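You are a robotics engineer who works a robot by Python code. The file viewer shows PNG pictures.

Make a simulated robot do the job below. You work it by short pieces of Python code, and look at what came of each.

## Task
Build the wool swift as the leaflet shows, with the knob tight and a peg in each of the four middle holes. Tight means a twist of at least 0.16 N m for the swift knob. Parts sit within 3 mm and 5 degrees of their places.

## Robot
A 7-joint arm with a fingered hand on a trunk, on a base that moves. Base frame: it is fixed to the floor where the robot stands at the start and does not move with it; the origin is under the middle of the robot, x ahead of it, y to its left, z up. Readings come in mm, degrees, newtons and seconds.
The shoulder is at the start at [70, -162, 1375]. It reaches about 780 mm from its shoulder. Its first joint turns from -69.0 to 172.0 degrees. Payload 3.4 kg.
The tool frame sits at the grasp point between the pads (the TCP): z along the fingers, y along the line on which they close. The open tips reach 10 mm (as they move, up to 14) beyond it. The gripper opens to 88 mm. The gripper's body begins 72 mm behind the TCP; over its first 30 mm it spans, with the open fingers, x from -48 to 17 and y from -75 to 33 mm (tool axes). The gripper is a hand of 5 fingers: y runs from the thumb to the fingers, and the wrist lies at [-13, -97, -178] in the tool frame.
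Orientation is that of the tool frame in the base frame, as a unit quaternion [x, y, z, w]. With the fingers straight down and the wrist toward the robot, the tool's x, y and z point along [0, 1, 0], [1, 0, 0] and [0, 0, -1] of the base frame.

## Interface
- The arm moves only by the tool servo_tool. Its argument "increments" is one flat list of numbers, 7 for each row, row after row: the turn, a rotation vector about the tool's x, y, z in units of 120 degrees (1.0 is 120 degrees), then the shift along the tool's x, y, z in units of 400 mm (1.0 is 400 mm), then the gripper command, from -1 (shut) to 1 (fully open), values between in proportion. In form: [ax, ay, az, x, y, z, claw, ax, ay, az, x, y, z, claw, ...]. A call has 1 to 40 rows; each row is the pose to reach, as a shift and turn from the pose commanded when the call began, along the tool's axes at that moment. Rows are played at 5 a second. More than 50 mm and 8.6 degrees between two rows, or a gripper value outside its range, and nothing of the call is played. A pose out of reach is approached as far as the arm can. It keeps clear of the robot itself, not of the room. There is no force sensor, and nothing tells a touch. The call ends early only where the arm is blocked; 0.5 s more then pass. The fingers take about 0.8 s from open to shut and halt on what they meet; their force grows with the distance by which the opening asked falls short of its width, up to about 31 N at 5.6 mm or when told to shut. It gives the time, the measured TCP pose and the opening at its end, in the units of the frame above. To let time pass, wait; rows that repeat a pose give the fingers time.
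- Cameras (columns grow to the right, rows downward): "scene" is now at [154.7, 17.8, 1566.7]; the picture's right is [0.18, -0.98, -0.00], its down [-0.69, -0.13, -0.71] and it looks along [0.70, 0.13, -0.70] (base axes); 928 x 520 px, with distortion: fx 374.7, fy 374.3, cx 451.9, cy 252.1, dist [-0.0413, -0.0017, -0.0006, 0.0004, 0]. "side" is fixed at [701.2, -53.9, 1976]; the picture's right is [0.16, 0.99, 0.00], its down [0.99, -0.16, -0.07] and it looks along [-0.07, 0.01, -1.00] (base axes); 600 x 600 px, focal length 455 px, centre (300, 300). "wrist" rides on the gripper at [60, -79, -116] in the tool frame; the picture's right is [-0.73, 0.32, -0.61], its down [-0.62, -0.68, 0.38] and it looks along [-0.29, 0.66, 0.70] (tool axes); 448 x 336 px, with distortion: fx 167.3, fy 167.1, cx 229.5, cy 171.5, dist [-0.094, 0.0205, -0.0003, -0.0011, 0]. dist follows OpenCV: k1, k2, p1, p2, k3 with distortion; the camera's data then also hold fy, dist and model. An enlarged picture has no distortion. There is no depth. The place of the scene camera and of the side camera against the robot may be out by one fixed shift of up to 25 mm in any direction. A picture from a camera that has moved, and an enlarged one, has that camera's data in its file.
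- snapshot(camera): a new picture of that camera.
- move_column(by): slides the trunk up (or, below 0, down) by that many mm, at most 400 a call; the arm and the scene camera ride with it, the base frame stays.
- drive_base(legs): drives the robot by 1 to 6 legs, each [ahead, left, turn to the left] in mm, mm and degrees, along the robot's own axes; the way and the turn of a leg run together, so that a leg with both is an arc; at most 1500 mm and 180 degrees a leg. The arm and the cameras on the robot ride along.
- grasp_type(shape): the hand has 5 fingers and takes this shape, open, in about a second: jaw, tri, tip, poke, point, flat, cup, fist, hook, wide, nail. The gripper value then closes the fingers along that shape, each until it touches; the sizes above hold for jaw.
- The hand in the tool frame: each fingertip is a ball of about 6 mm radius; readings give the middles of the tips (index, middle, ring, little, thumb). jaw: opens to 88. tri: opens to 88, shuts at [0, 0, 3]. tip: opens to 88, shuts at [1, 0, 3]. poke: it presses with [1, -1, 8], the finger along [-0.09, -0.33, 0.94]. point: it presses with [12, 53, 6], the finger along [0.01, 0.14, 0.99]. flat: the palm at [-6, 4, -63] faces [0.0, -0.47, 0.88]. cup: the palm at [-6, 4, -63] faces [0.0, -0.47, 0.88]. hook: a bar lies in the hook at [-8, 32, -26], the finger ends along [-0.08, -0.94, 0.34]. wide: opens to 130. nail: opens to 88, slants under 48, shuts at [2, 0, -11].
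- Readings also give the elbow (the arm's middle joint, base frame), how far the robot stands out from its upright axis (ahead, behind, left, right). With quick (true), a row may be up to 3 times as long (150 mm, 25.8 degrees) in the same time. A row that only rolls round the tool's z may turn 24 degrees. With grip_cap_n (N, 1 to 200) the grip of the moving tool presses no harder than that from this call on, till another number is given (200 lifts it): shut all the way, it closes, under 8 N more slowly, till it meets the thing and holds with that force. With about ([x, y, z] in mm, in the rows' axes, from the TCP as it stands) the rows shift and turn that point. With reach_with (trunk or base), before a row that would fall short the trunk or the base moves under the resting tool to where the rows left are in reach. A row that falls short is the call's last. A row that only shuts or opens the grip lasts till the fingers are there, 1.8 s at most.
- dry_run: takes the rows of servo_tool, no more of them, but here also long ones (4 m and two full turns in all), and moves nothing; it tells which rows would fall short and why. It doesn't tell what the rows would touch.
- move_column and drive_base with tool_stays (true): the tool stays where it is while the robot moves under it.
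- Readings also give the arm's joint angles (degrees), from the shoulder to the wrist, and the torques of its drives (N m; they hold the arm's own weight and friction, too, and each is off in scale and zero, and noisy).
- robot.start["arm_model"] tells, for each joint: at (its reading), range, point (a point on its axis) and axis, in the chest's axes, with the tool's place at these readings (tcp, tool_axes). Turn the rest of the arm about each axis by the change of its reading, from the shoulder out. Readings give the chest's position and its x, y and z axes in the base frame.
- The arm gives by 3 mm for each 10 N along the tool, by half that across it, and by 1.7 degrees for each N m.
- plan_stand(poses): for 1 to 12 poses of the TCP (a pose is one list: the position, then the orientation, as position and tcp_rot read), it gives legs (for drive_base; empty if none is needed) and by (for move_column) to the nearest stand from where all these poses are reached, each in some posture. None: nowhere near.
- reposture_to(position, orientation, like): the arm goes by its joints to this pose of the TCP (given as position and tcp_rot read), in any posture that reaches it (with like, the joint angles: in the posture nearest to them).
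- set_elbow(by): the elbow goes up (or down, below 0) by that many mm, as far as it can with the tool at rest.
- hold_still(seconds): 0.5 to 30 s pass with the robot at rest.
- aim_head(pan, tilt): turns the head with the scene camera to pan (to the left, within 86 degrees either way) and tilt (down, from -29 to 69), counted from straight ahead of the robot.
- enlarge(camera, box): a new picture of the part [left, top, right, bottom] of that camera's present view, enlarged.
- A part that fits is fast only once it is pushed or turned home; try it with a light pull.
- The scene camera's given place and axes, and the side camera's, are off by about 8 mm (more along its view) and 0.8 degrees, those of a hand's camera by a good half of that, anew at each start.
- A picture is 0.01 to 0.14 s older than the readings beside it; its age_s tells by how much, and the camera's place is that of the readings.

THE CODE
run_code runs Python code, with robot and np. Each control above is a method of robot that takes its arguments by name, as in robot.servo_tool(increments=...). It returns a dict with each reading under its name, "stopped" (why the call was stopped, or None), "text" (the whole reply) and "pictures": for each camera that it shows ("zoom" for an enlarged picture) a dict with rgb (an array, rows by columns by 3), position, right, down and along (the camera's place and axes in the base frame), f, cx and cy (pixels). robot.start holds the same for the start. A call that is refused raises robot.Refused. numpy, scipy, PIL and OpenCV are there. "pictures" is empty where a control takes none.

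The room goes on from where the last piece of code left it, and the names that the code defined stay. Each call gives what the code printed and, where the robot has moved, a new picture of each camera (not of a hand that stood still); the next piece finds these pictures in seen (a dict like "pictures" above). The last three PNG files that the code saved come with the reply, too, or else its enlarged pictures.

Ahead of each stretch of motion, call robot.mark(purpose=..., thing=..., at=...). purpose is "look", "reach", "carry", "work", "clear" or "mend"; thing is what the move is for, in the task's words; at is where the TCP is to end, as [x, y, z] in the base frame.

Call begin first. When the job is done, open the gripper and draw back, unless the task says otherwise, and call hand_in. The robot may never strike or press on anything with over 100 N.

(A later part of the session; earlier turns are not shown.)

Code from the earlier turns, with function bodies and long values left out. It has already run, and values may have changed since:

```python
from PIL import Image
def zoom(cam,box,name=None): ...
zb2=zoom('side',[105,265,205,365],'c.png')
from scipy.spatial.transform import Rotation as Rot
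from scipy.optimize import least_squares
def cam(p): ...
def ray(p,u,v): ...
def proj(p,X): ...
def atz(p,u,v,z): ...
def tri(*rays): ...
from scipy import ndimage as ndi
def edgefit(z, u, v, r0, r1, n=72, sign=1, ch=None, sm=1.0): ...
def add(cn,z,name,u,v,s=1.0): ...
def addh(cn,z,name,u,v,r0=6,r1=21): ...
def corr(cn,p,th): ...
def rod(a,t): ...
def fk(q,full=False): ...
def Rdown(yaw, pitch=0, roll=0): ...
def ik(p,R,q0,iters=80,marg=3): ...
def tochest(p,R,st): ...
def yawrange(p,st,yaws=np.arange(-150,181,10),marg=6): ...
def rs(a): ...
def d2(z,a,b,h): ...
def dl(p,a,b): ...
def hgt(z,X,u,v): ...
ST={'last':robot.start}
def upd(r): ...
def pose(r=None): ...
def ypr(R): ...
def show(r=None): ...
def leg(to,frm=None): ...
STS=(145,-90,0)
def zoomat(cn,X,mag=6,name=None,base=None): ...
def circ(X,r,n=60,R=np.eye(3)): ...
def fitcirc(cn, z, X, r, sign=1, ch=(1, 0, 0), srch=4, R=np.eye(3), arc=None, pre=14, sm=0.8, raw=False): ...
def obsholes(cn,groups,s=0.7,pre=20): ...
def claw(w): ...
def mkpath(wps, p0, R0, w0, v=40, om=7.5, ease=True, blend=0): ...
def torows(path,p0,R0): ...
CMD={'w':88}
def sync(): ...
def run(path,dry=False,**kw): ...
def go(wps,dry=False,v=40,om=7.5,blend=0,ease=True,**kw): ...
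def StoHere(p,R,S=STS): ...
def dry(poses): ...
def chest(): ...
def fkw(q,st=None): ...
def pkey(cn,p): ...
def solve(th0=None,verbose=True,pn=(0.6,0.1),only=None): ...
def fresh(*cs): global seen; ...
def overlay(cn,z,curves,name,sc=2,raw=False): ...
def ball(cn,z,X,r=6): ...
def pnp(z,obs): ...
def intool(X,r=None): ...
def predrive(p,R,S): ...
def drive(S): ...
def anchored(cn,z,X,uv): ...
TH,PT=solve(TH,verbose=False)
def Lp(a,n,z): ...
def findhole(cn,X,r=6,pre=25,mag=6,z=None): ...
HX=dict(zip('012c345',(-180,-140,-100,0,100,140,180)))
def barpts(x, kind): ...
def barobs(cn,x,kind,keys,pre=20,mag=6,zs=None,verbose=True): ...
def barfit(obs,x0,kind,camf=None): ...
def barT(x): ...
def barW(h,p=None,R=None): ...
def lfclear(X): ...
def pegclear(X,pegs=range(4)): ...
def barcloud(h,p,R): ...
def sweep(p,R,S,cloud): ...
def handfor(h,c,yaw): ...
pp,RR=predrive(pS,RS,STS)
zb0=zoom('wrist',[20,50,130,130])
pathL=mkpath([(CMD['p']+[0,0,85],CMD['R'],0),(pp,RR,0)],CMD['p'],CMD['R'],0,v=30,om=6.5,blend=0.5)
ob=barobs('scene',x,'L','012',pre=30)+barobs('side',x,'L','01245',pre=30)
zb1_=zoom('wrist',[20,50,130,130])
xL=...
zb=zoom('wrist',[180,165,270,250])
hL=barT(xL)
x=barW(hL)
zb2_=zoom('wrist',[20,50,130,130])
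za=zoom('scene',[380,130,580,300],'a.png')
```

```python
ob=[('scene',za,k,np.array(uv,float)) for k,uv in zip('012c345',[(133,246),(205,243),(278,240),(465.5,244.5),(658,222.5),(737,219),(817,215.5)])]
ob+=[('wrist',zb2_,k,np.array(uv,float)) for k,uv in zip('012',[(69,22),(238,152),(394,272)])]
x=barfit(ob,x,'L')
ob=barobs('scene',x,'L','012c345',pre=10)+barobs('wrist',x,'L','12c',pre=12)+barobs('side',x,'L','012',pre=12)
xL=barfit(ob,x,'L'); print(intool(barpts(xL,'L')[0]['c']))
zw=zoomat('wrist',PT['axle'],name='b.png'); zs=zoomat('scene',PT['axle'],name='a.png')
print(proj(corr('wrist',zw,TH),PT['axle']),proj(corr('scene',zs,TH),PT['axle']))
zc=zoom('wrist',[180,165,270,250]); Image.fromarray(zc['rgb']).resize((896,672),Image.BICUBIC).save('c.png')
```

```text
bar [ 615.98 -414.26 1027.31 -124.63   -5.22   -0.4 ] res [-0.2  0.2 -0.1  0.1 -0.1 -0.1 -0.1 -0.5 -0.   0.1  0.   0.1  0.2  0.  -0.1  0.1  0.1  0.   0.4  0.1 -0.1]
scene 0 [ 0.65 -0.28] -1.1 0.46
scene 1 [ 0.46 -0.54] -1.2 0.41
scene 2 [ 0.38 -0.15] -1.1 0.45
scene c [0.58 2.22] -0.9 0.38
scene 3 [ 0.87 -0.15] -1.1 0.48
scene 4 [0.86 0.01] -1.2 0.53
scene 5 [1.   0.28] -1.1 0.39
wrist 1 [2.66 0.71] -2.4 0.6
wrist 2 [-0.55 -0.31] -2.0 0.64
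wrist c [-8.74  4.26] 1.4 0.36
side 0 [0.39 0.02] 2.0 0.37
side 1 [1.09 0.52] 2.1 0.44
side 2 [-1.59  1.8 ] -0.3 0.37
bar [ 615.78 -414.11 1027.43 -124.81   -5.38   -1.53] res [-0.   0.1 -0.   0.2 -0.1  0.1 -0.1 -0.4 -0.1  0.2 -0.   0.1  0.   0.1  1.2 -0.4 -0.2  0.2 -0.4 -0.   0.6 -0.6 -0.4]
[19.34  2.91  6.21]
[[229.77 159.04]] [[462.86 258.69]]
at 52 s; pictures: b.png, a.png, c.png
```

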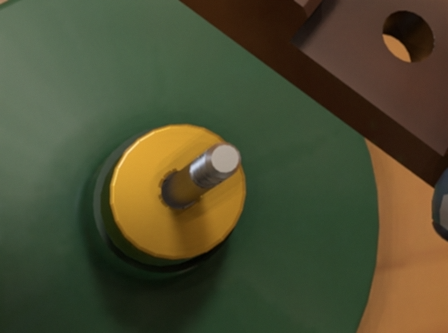

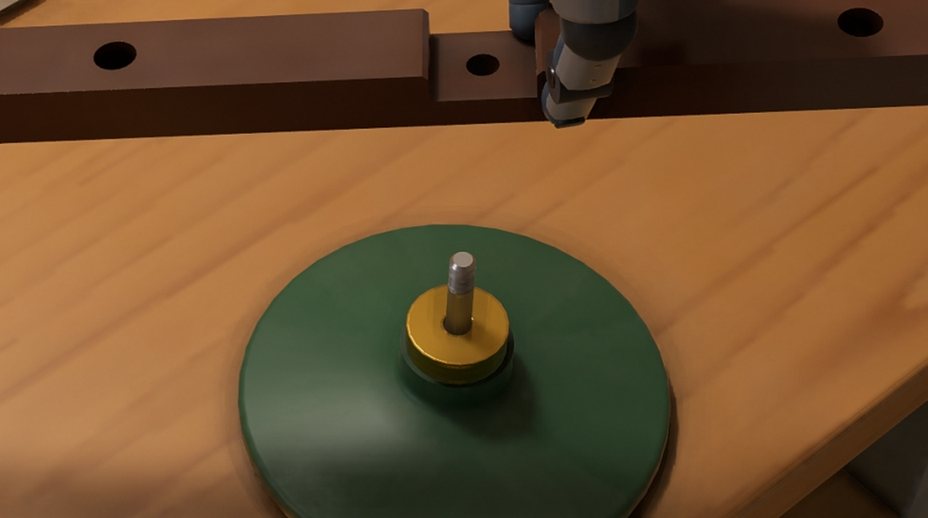

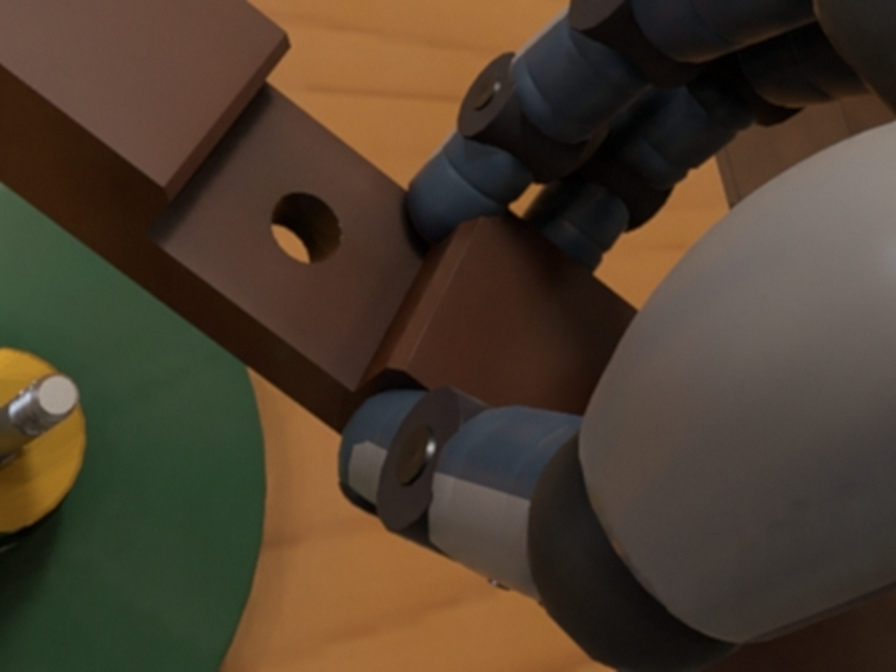

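```python
def barcurves(kind,campos,x,hw=14.1,th=18):
    R=Rot.from_euler('ZYX',x[3:6],degrees=True).as_matrix(); cl=R.T@(campos-x[:3]); s=np.sign(cl[1]); C=[]
    L=lambda a,b,y,z:np.array([[t,y,z] for t in np.linspace(a,b,int(abs(b-a)/3)+2)])
    for a,b in ((-197,-20),(20,197)):
        C+=[L(a,b,hw,0),L(a,b,-hw,0)]
        if abs(cl[1])>40: C+=[L(a,b,s*hw,-th)]
    for k,v in HX.items():
        if k=='c': C.append(circ(np.array([0,0,-th/2 if kind=='L' else 0]),4.5,40))
        else: C.append(circ(np.array([v,0,0]),5.85,30))
    if kind=='L': C+=[L(-10,10,hw,-th/2),L(-10,10,-hw,-th/2)]
    else: C+=[L(-18,18,hw,0),L(-18,18,-hw,0)]
    return C
def toW(x,C): return C@Rot.from_euler('ZYX',x[3:6],degrees=True).as_matrix().T+x[:3]
def edgepose(views,x0,curvef,srch=(10,6,4,3,2.5),prior=None,verbose=True):
    # views: list of (corrected camera, rgb); each view gets a small free shift
    x=np.array(x0,float); nv_=len(views); sh=np.zeros((nv_,2))
    G=[ndi.gaussian_filter(np.log(v[1].astype(float)+10)*60,(0.8,0.8,0)) for v in views]
    for sr in srch:
        data=[]
        for i,(c,rgb) in enumerate(views):
            H,W=rgb.shape[:2]; Ps=[];Ns=[];Es=[]
            for C in curvef(c['position'],x):
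                Xw=toW(x,C)
                if ((Xw-c['position'])@c['along']).min()<20: 
                    m=((Xw-c['position'])@c['along'])>20; C=C[m]; Xw=Xw[m]
                    if len(C)<3: continue
                uv=proj(c,Xw)+sh[i]; t=np.gradient(uv,axis=0); n=np.stack([t[:,1],-t[:,0]],1); n/=np.linalg.norm(n,axis=1)[:,None]+1e-9
                m=(uv[:,0]>sr+2)&(uv[:,0]<W-sr-2)&(uv[:,1]>sr+2)&(uv[:,1]<H-sr-2)
                if not m.any(): continue
                ss=np.arange(-sr,sr+.01,.25); P=uv[m][:,None]+ss[None,:,None]*n[m][:,None]-0.5
                pr=np.stack([ndi.map_coordinates(G[i][...,k],[P[...,1],P[...,0]],order=1) for k in range(3)],-1)
                gr=np.linalg.norm(np.gradient(pr,axis=1),axis=2)*4; k=gr.argmax(1); ok=(gr.max(1)>5)&(k>0)&(k<len(ss)-1)
                Ps.append(C[m][ok]);Ns.append(n[m][ok]);Es.append((uv[m]+ss[k][:,None]*n[m])[ok])
            data.append((np.vstack(Ps),np.vstack(Ns),np.vstack(Es)) if Ps else (np.zeros((0,3)),np.zeros((0,2)),np.zeros((0,2))))
        def f(y):
            r=[]; s_=y[len(x):].reshape(-1,2)
            for i,((c,rgb),(P,N,E)) in enumerate(zip(views,data)):
                if len(P): r.append(((proj(c,toW(y,P))+s_[i]-E)*N).sum(1))
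            r.append(s_.ravel()*0.6)
            if prior is not None: r.append((y[:6]-x0)*prior)
            return np.concatenate(r)
        s=least_squares(f,np.r_[x,sh.ravel()],loss='cauchy',f_scale=max(0.7,sr/5)); x=s.x[:len(x)]; sh=s.x[len(x):].reshape(-1,2)
    if verbose: print('pose',x,'n',[len(d[0]) for d in data],'med',np.median(np.abs(s.fun)).round(2),'shifts',sh.ravel())
    return x,sh
def V(cn,z): return (corr(cn,z,TH),z['rgb'])
def ovl(v,x,curvef,name,sc=2,sh=(0,0)):
    c=dict(v[0]); c['rgb']=v[1]; c['cx']+=sh[0]; c['cy']+=sh[1]
    overlay(None,c,[toW(x,C) for C in curvef(c['position'],x)],name,sc=sc,raw=True)
cfL=lambda cp,x:barcurves('L',cp,x)
zsd=zoomat('side',barpts(xL,'L')[0]['2'])
views=[V('scene',za),V('scene',zs),V('wrist',zb2_),V('wrist',zc),V('side',zsd)]
best=None
for rl in (-8,0,8):
    x0=xL.copy(); x0[5]=rl; xx,sh=edgepose(views,x0,cfL,srch=(14,10,6,4,3,2.5))
ovl(views[3],xx,cfL,'a.png',sh=sh[3]); ovl(views[1],xx,cfL,'b.png',sc=1,sh=sh[1]); ovl(views[2],xx,cfL,'c.png',sh=sh[2])
```

```text
pose [ 616.59 -414.8  1027.28 -124.67   -5.24   -4.91] n [560, 281, 164, 80, 327] med 0.26 shifts [ 0.24  0.94  0.06  1.98 -4.06  0.31 -5.32  1.3   0.07 -0.35]
pose [ 616.6  -414.82 1027.29 -124.67   -5.24   -4.9 ] n [560, 281, 164, 80, 327] med 0.26 shifts [ 0.22  0.97  0.02  2.05 -4.15  0.33 -5.4   1.33  0.1  -0.4 ]
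pose [ 616.59 -414.81 1027.3  -124.67   -5.24   -4.9 ] n [560, 281, 164, 80, 327] med 0.26 shifts [ 0.24  0.96  0.04  2.04 -4.08  0.37 -5.36  1.34  0.09 -0.37]
at 52 s; pictures: a.png, b.png, c.png
```

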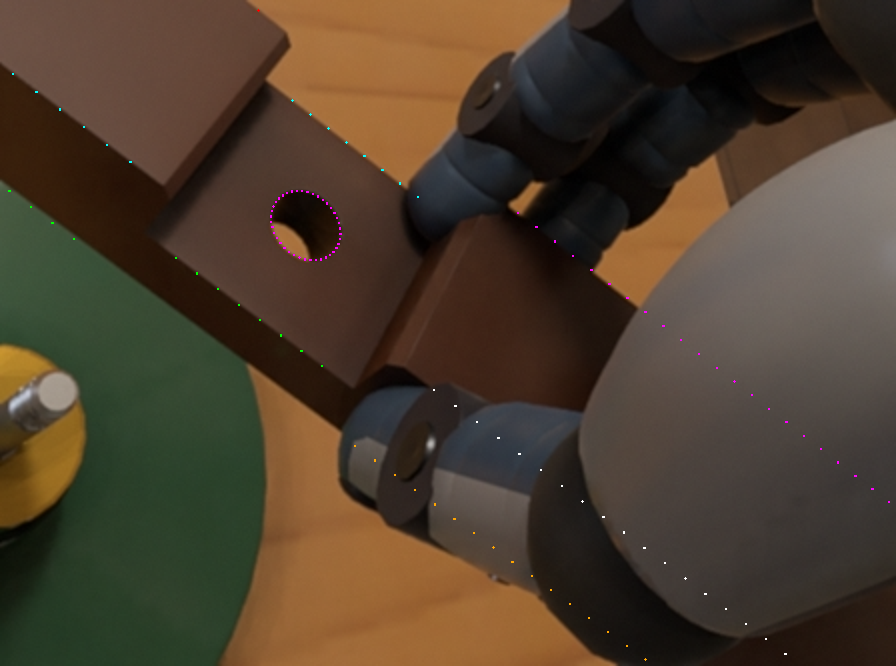

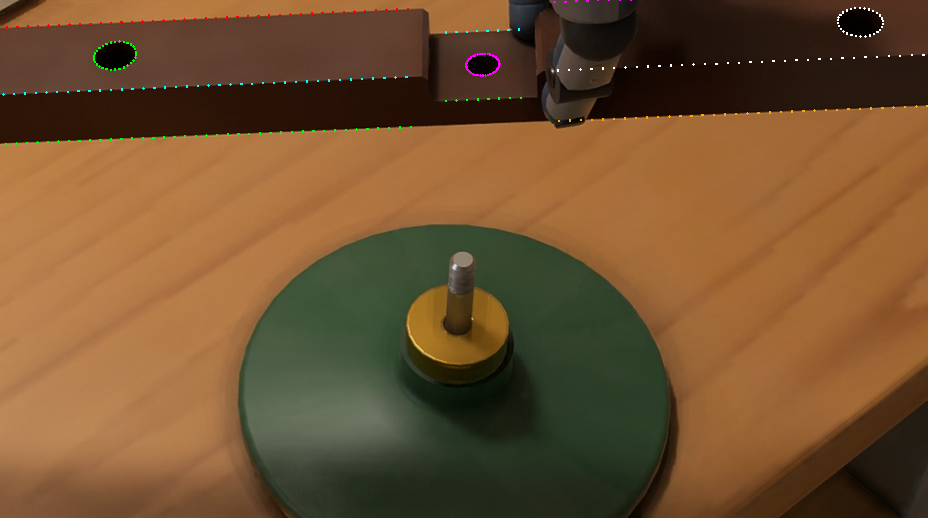

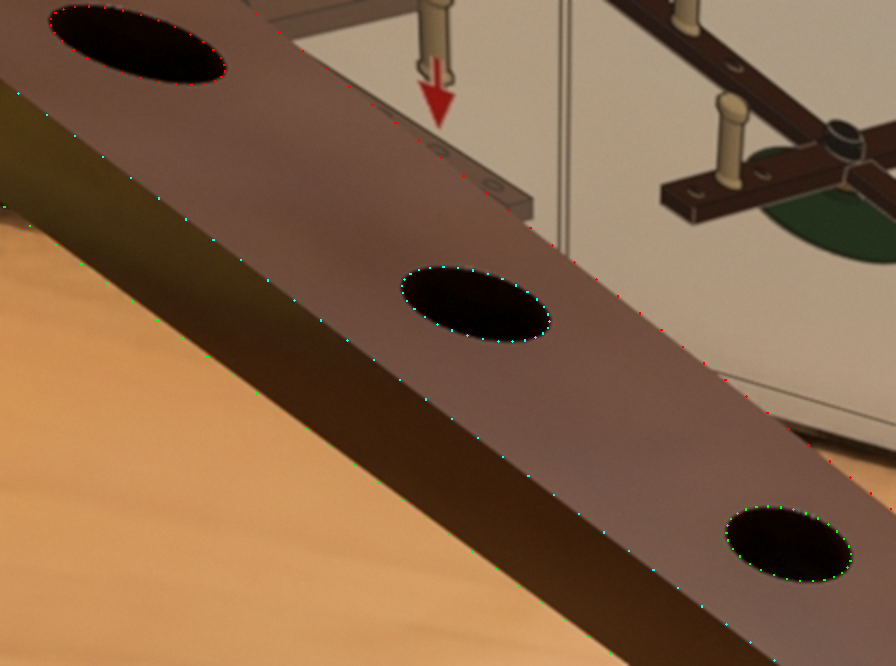

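```python
add('wrist',zw,'axle',225.5,158.5,0.8); add('scene',zs,'axle',463,259,0.8)
hL=barT(xx)
AX=PT['axle'].copy(); AX[:2]=(PT['hub'][:2]+PT['axle'][:2])/2
pS,RS=handfor(hL,[AX[0],AX[1],AX[2]+18+7],-122); print(pS,ypr(RS))
go([(pS,RS,0)],v=22,om=3)
fresh('wrist','scene','side')
def barviews(x,kind):
    P,_=barpts(x,kind)
    z1=zoomat('scene',P['c'],mag=3.6); z2=zoomat('scene',P['c']-[0,0,15]); z3=zoomat('wrist',P['1'],mag=3); z4=zoomat('wrist',P['c']-[0,0,15],mag=5); z5=zoomat('side',P['c'],mag=3.2)
    return [V('scene',z1),V('scene',z2),V('wrist',z3),V('wrist',z4),V('side',z5)],(z1,z2,z3,z4,z5)
x=barW(hL); views,zz=barviews(x,'L')
xx,sh=edgepose(views,x,cfL,srch=(16,12,8,6,4,3,2.5)); print(xx-x)
ovl(views[3],xx,cfL,'a.png',sh=sh[3]); ovl(views[1],xx,cfL,'b.png',sc=1,sh=sh[1]); ovl(views[4],xx,cfL,'c.png',sc=1,sh=sh[4])
```

```text
[ 602.14 -428.5   955.74] [-27.05  -5.59   8.21]
t 53.8 p [ 602.  -428.7  955.2] ypr [-26.89  -5.3    8.19] w 19.3 q [46.2, 76.6, -76.3, 114.5, 21.3, -52.4, 94.2] base [141.4, -85.8, -0.6] chest [145.0, -89.3, 1290.5]
  err [-0.14 -0.2  -0.54] [0.11 0.27 0.15] tq [6.91, 6.88, 4.88, 1.38, -0.54, 0.19, 0.05]
pose [ 610.87 -412.58  960.29 -123.09   -2.      0.51] n [174, 97, 45, 51, 152] med 0.99 shifts [  0.17   0.43   4.1    0.2  -15.24 -10.9   -0.15  -0.73  -0.93  -5.16]
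[-3.52  0.09 -0.74 -1.24 -1.96  0.8 ]
at 54 s; pictures: scene, wrist, side, a.png, b.png, c.png
```

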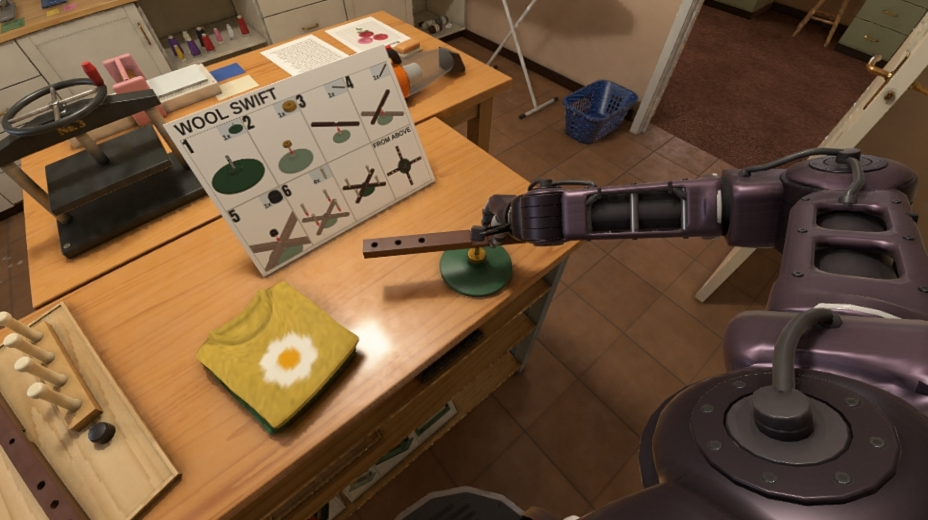

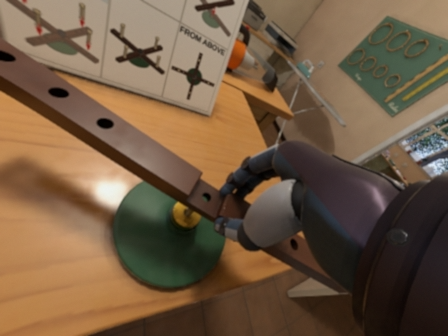

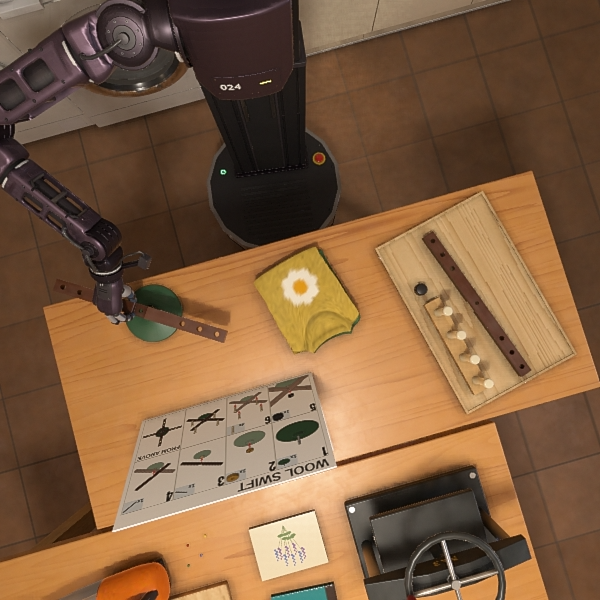

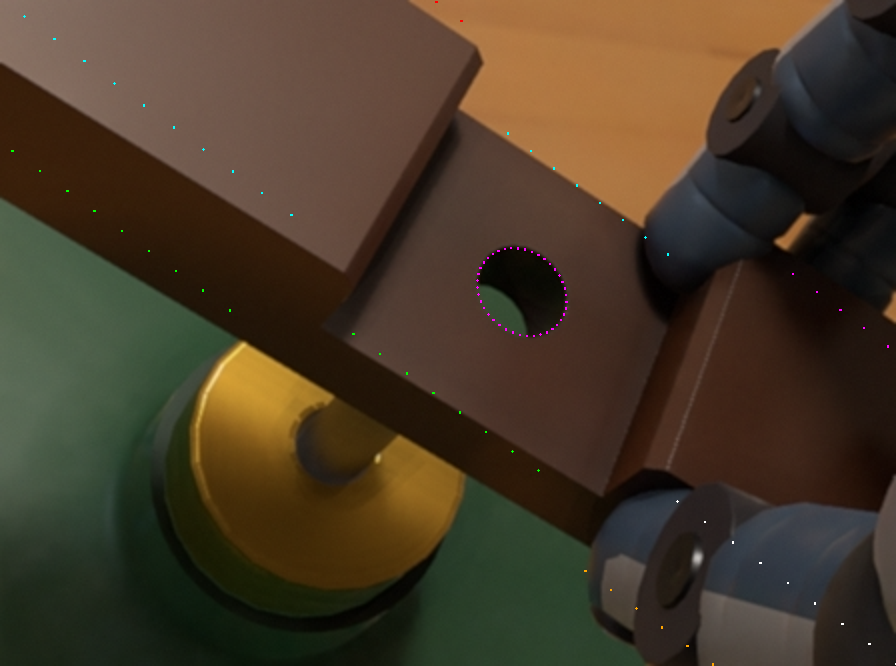

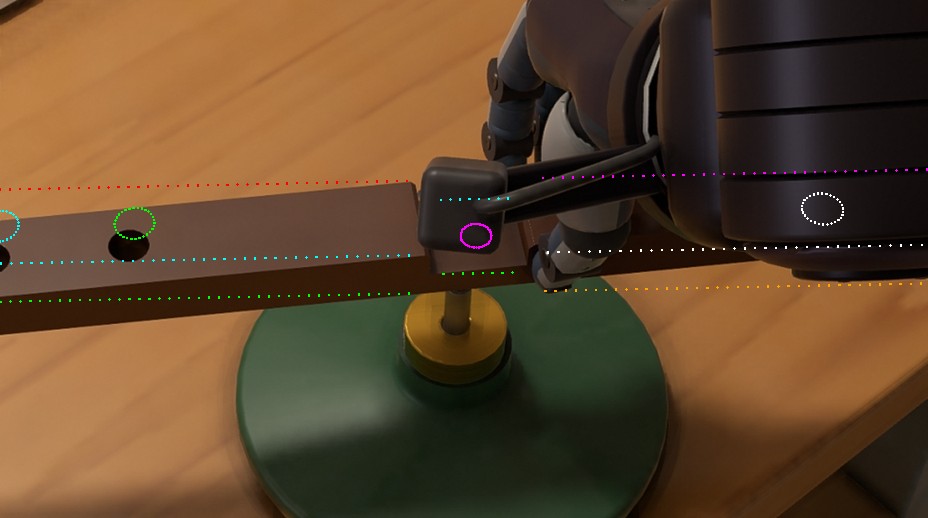

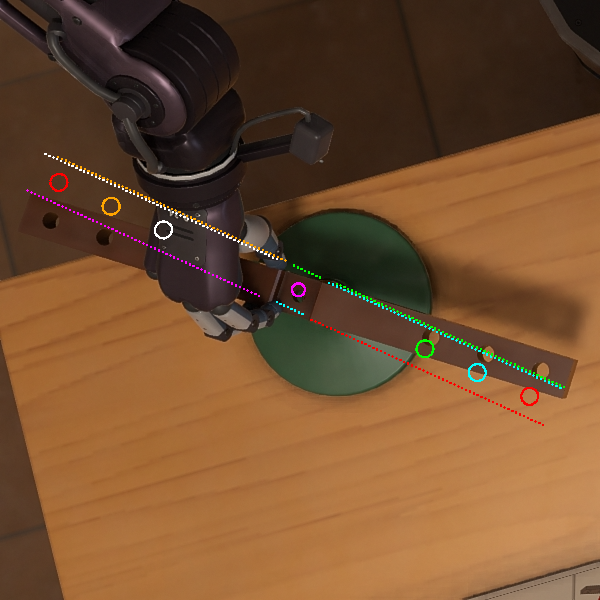

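```python
ob=[('side',zz[4],k,np.array(uv,float)) for k,uv in zip('012c45',[(542,370),(487,354),(431,338),(298,293),(104,237),(51,220)])]
ob+=[('scene',zz[1],'2',np.array([129,245.]))]+[('wrist',zz[3],'c',np.array([261,145.5]))]
x=barfit(ob,x,'L')
xx,sh=edgepose(views,x,cfL,srch=(14,10,6,4,3,2.5))
ovl(views[3],xx,cfL,'a.png',sh=sh[3]); ovl(views[1],xx,cfL,'b.png',sc=1,sh=sh[1]); ovl(views[4],xx,cfL,'c.png',sc=1,sh=sh[4])
print(ST['last']['fingertips'])
print('bottom hole',toW(xx,np.array([[0,0,-18.]])),AX)
```

```text
bar [ 611.18 -412.48  961.64 -115.6    -0.07   -1.54] res [-0.7  0.3 -0.6 -0.3  0.2 -0.9  1.   1.4  0.4 -0.3 -0.3  0.  -0.1  0.5  0.2 -0.7 -0.4]
pose [ 612.31 -412.29  961.41 -115.59    0.26    1.37] n [380, 233, 159, 80, 498] med 0.27 shifts [ 1.65  1.08  2.55  2.   -1.93  3.95  0.35 10.51 -0.79 -1.24]
[[8.1, 14.5, 2.9], [-6.5, 19.6, 2.6], [-21.0, -3.1, -55.2], [-31.4, -5.5, -58.6], [-2.0, -15.3, 2.4]]
bottom hole [[ 612.73 -412.41  943.41]] [ 614.54 -412.49  936.59]
at 54 s; pictures: a.png, b.png, c.png
```

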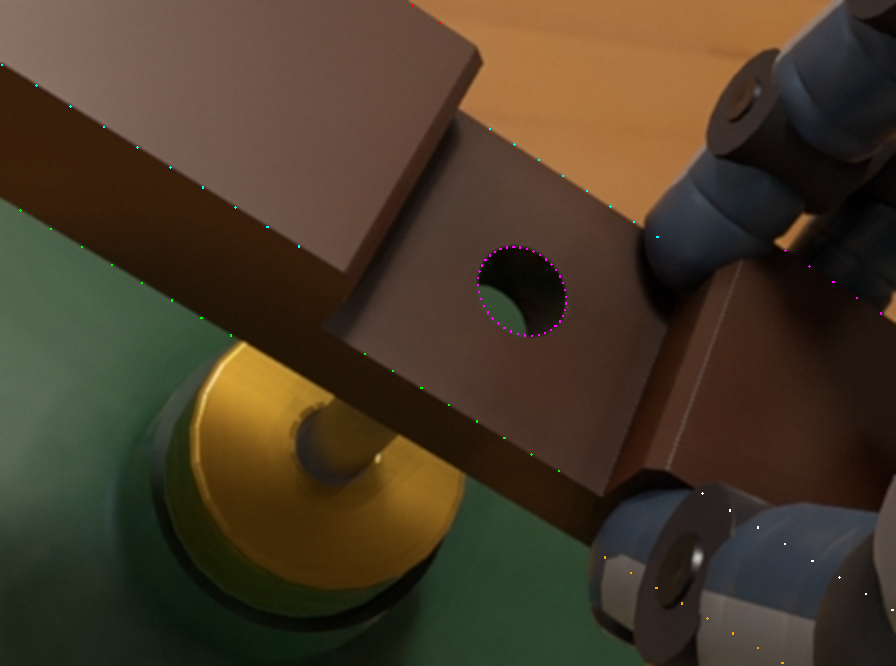

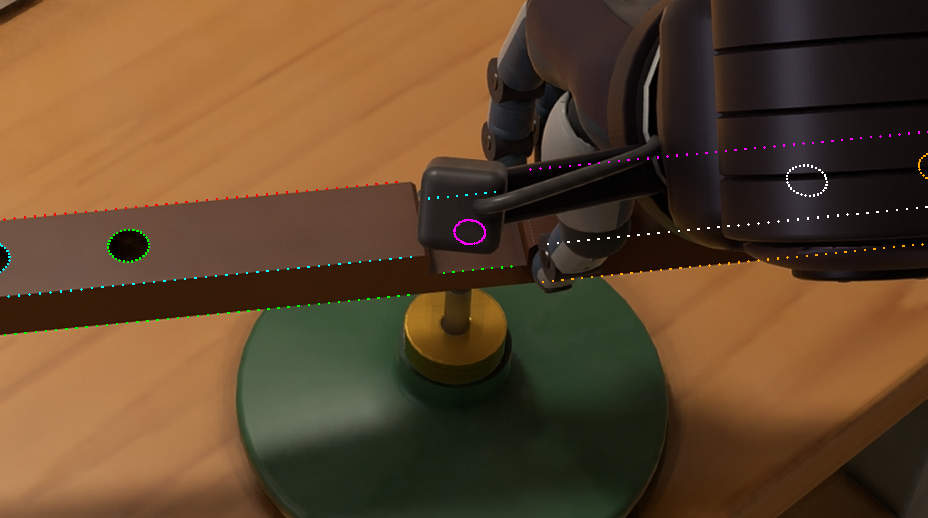

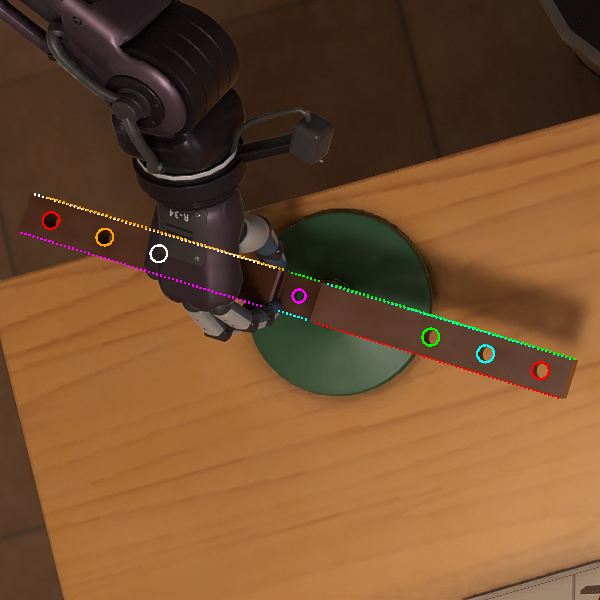

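```python
HUB=np.r_[AX[:2],PT['hub'][2]]; WT=np.r_[AX[:2],HUB[2]+10]
def basecurves(cp,x):
    d=cp-HUB; a=np.arctan2(d[1],d[0]); s=np.array([-np.sin(a),np.cos(a),0])
    arc=lambda r,z,w:np.array([[r*np.cos(a+t),r*np.sin(a+t),z] for t in np.linspace(-w,w,30)])
    return [arc(18,0,1.3),np.array([s*4+[0,0,z] for z in np.linspace(11,24,14)]),np.array([-s*4+[0,0,z] for z in np.linspace(11,24,14)]),arc(4,10,1.4)]
xb=np.r_[HUB,0,0,0]
ovl(views[3],xb,basecurves,'a.png'); ovl(views[1],xb,basecurves,'b.png',sc=2); Image.open('b.png').crop((600,400,1300,900)).save('b.png')
zt=zoom('side',[100,265,200,365],'c.png')
zl=dict(zt); zl['rgb']=np.log(zt['rgb'].astype(float)+6)*45
Pc=toW(xx,np.array([[0,0,-9.]]))[0]
c,d,dr,sd=fitcirc('side',zl,Pc,4.5,pre=8); print(c,d,dr,sd)
cs_=anchored('side',zb2,AX,(230.5,284.5)); cs2=corr('side',zt,TH); cs2['position']=cs_['position']; print('side',atz(cs2,*c,Pc[2])-AX, cs_['position']-corr('side',zt,TH)['position'])
```

```text
[244.03 274.59] [-1.76 -2.28] -0.19892805967612842 0.2486868826794183
side [-3.2  -0.14 15.82] [-0.24  0.24 -0.06]
at 54 s; pictures: a.png, b.png, c.png
```

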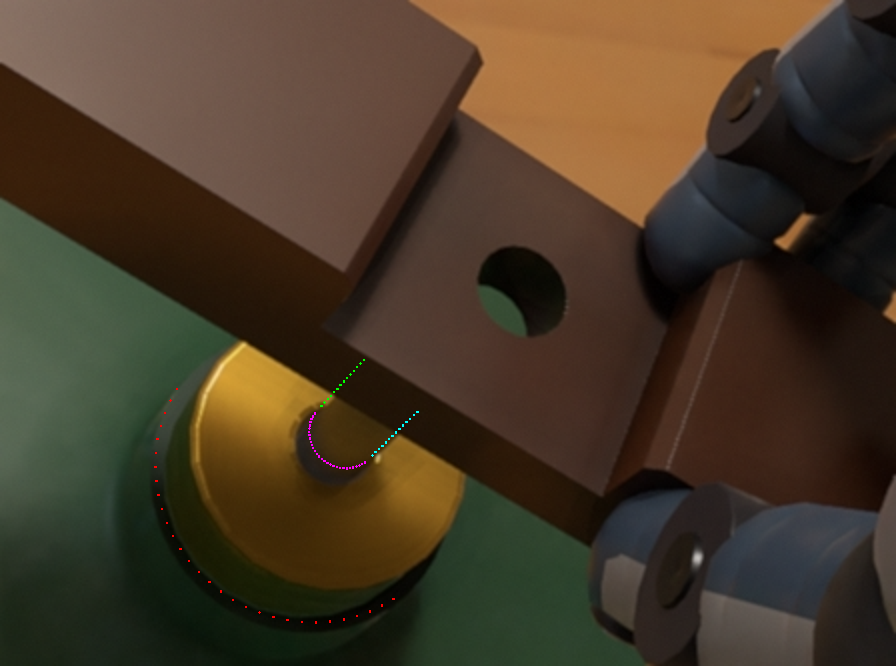

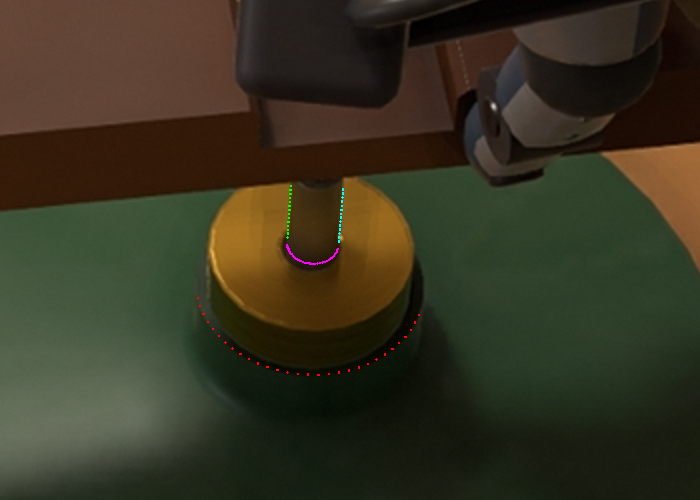

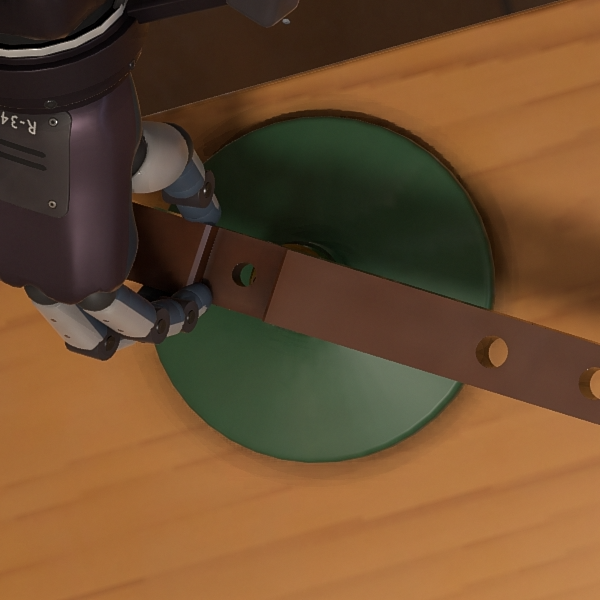

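```python
c,d,dr,sd=fitcirc('wrist',zz[3],HUB,18.0,sign=0,ch=(1,1,1),pre=7,arc=(60,200)); print(c,d,dr,sd)
c2,d2_,dr,sd=fitcirc('wrist',zz[3],WT,15.5,sign=-1,ch=(1,0,0),pre=9,arc=(0,230)); print(c2,d2_,dr,sd)
cw=anchored('wrist',zz[3],WT,proj(views[3][0],WT)[0]+[-3,5])
zl=dict(zz[3]); zl['rgb']=np.log(zz[3]['rgb'].astype(float)+6)*45
ch_,d,dr,sd=fitcirc('wrist',zl,Pc,4.5,pre=14); print(ch_,d,dr,sd)
X,res=tri(ray(cw,*ch_),ray(cs2,244.03,274.59)); print(X-AX,res)
for h in (951,952,953): print(h,atz(cw,*ch_,h)-AX,atz(cs2,244.03,274.59,h)-AX)
def shifted(v,d): c=dict(v[0]); c['position']=c['position']+d; return (c,v[1])
dw=cw['position']-views[3][0]['position']; ds=cs2['position']-corr('side',zt,TH)['position']
vv=[views[0],views[1],shifted(views[2],dw),shifted(views[3],dw),shifted(views[4],ds),(cs2,zt['rgb'])]
x2,sh=edgepose(vv,xx,cfL,srch=(10,6,4,3,2.5)); print(toW(x2,np.array([[0,0,-9.],[0,0,-18.]]))-AX)
```

```text
[154.05 237.87] [-2.41  5.09] -0.06196388483861172 0.19479307510858854
[167.43 223.9 ] [-4.42  6.89] 2.126946597315054 0.21206688584547984
[261.57 145.45] [ 0.56 10.54] -0.038360106707835434 0.1976465692587229
[-3.19 -0.13 16.42] [np.float64(0.19030739443888078), np.float64(0.19030739443893938)]
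951 [-2.08 -1.34 14.41] [-3.33 -0.64 14.41]
952 [-2.64 -0.84 15.41] [-3.24 -0.29 15.41]
953 [-3.19 -0.34 16.41] [-3.15  0.07 16.41]
pose [ 613.43 -412.63  961.83 -115.58    0.27    1.48] n [382, 237, 159, 80, 495, 251] med 0.27 shifts [ 2.27  3.46  3.63  5.96 -1.55  3.98  1.28 10.87 -0.01 -3.27 -0.16 -6.05]
[[-0.88 -0.21 16.24]
 [-0.66 -0.27  7.25]]
at 54 s; pictures: none, as the robot has not moved
```

```python
P=CMD['p'].copy(); R=CMD['R']
run([(P+[1.5,0.1,-1.5],R,0),(P+[3.0,0.2,-4],R,0)])
fresh('wrist','scene','side')
def LG(z): zl=dict(z); zl['rgb']=np.log(z['rgb'].astype(float)+6)*45; return zl
def holecheck(Pc,anch,name=True):
    zw=zoomat('wrist',Pc-[0,0,12],mag=5); zt=zoom('side',[100,265,200,365])
    c,d,dr,sd=fitcirc('wrist',zw,HUB,18.0,sign=0,ch=(1,1,1),pre=9,arc=anch); print('hub',d,dr,sd)
    cw=anchored('wrist',zw,HUB,c)
    a,d,dr,sd=fitcirc('wrist',LG(zw),Pc,4.5,pre=18); print('hole w',d,dr,sd)
    b,d,dr,sd=fitcirc('side',LG(zt),Pc,4.5,pre=8); print('hole s',d,dr,sd)
    X,res=tri(ray(cw,*a),ray(cs2,*b)); print(X-AX,res)
    overlay(None,{**cw,'rgb':zw['rgb']},[circ(HUB,18),circ(X,4.5),circ(AX,3)],'a.png',raw=True)
    overlay(None,{**cs2,'rgb':zt['rgb']},[circ(HUB,18),circ(X,4.5),circ(AX,3)],'b.png',raw=True,sc=1)
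    return X
X=holecheck(AX+[0,0,12.4],(60,200))
```

```text
t 54.7 p [ 606.6 -429.   952.8] ypr [-26.92  -5.71   8.21] w 19.3 q [46.0, 75.8, -76.3, 113.6, 20.4, -52.3, 94.5] base [141.4, -85.8, -0.6] chest [145.1, -89.3, 1290.5]
  err [ 1.46 -0.7   1.06] [-0.06 -0.1   0.12] tq [6.72, 6.16, 4.9, 1.31, -0.58, 0.21, 0.03]
hub [-7.54  4.14] -0.16797308011588608 0.19402158391826388
hole w [-5.67 -2.13] -0.24933231945957535 0.2178007209667135
hole s [-0.78  3.47] 0.05715387004324189 0.2810145971226896
[ 1.04 -0.09 13.24] [np.float64(0.18742151620681155), np.float64(0.1874215162068663)]
at 55 s; pictures: scene, wrist, side, a.png, b.png
```

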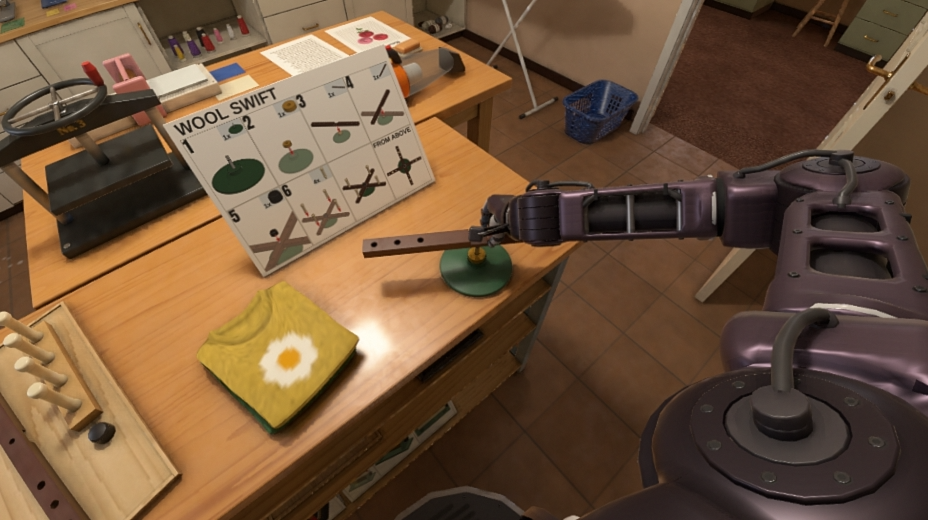

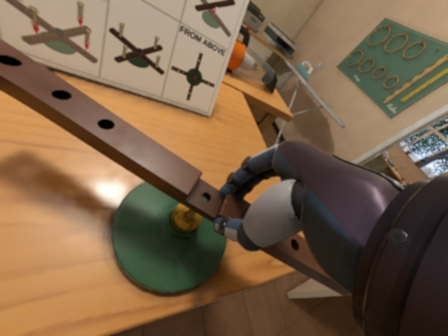

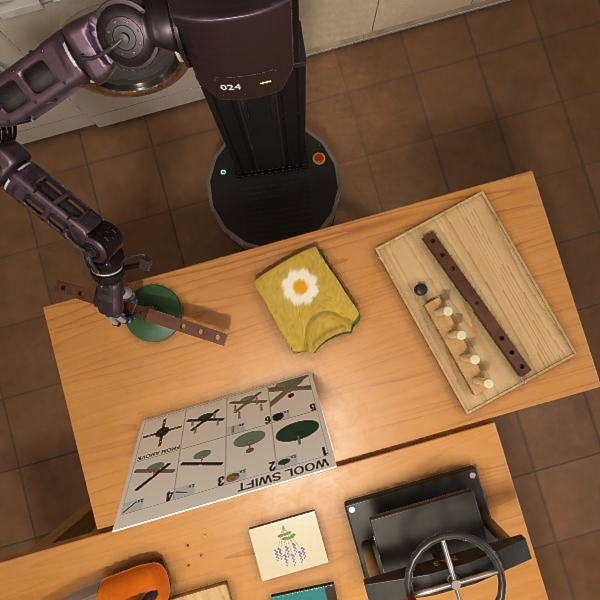

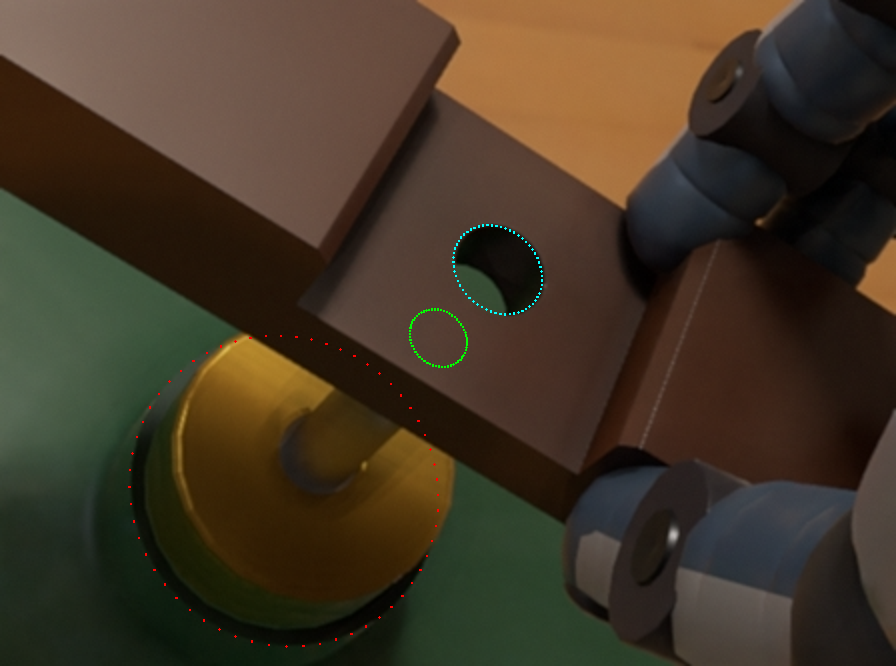

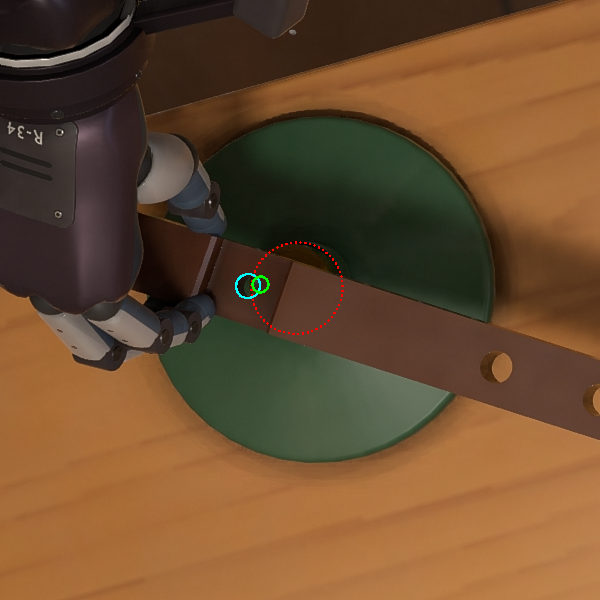

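```python
P=CMD['p']+[-1.1,0.1,0]; R=CMD['R']
run([(P+[0,0,-z],R,0) for z in (1.5,3.5,6,9,13)])
fresh('wrist','scene','side')
zw=zoomat('wrist',AX-[0,0,5],mag=5,name='a.png'); zt=zoom('side',[100,265,200,365],'b.png')
```

```text
t 56.1 p [ 603.8 -428.4  937.6] ypr [-26.92  -5.65   8.11] w 18.8 q [44.4, 74.6, -76.6, 112.1, 18.2, -51.5, 95.9] base [141.4, -85.8, -0.6] chest [144.8, -89.8, 1290.5]
  err [-0.24 -0.2  -1.14] [-0.12 -0.    0.12] tq [6.99, 5.22, 4.83, 2.07, -0.55, 0.49, 0.14]
at 56 s; pictures: scene, wrist, side, a.png, b.png
```

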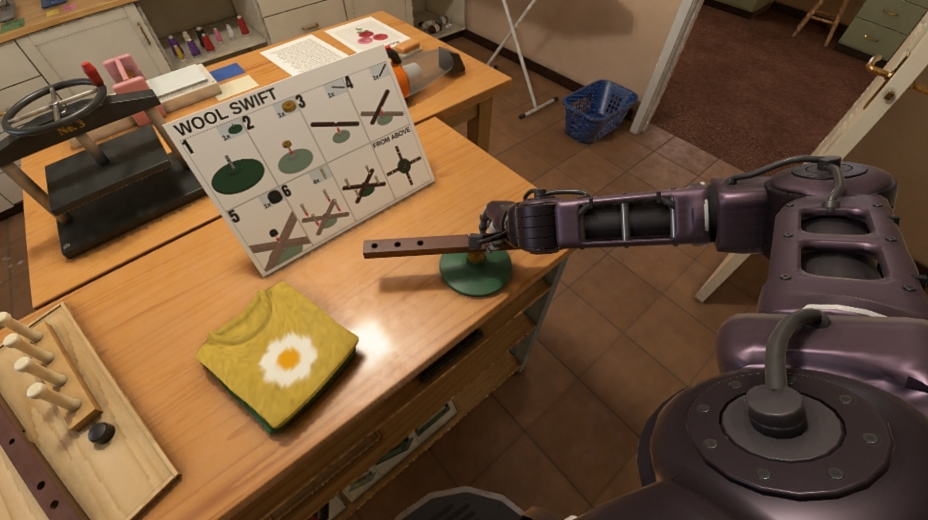

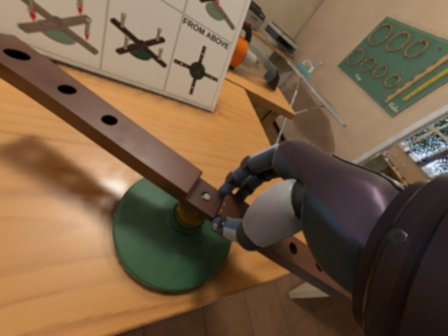

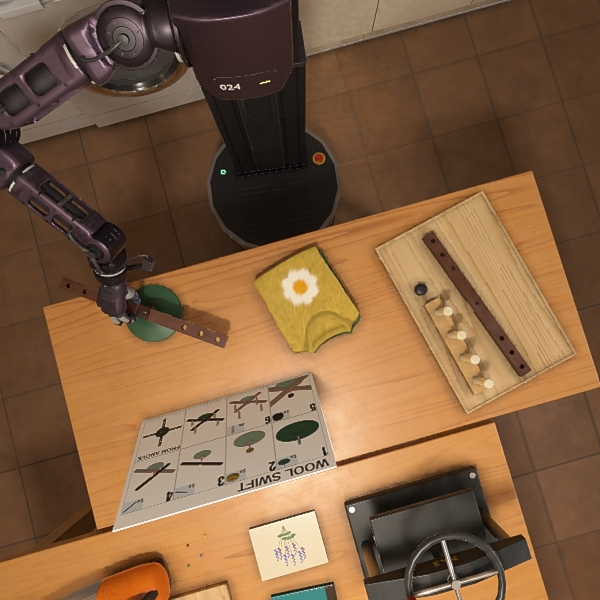

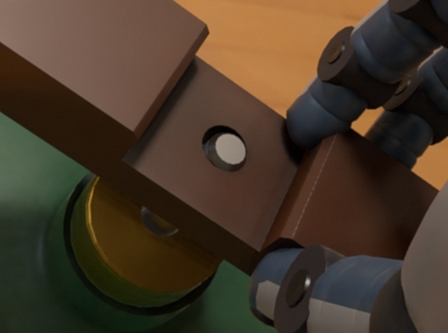

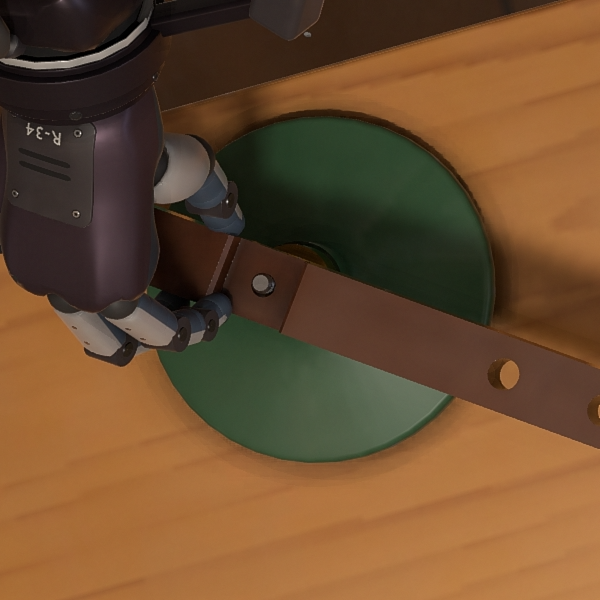

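```python
P=CMD['p'].copy(); R=CMD['R']
run([(P+[0,0,-z],R,0) for z in (5,11,17,21)])
robot.mark(purpose='clear',thing='notched arm',at=[604,-428,970])
P=CMD['p'].copy()
run([(P,R,24),(P,R,36),(P,R,56),(P+[0,0,12],R,56),(P+[0,0,45],R,56)])
fresh('wrist','scene','side')
x=np.r_[AX[:2],923.6,-119,0,0]
zt=zoomat('side',x[:3],mag=3.2,name='b.png'); zw=zoomat('wrist',AX-[0,0,15],mag=4,name='a.png'); zs=zoomat('scene',AX,mag=3.5,name='c.png')
```

```text
t 57.5 p [ 603.6 -427.   932.9] ypr [-27.23  -6.72   8.81] w 20.6 q [42.8, 73.9, -76.2, 110.6, 15.6, -50.0, 97.9] base [141.4, -85.8, -0.6] chest [139.3, -87.2, 1290.1]
  err [-0.44  1.2  15.16] [ 0.02 -1.28 -0.12] tq [-1.75, 1.89, -3.23, -1.01, 1.63, 0.06, -0.39]
t 60.3 p [ 605.9 -428.4  962.3] ypr [-27.06  -5.58   8.02] w 56.9 q [45.8, 76.5, -74.5, 114.9, 22.2, -53.5, 93.0] base [141.4, -85.8, -0.6] chest [143.3, -88.6, 1290.0]
  err [ 1.86 -0.2  -0.44] [-0.17  0.1  -0.04] tq [5.85, 5.95, 4.36, 0.99, -0.55, 0.18, 0.06]
at 60 s; pictures: scene, wrist, side, b.png, a.png, c.png
```

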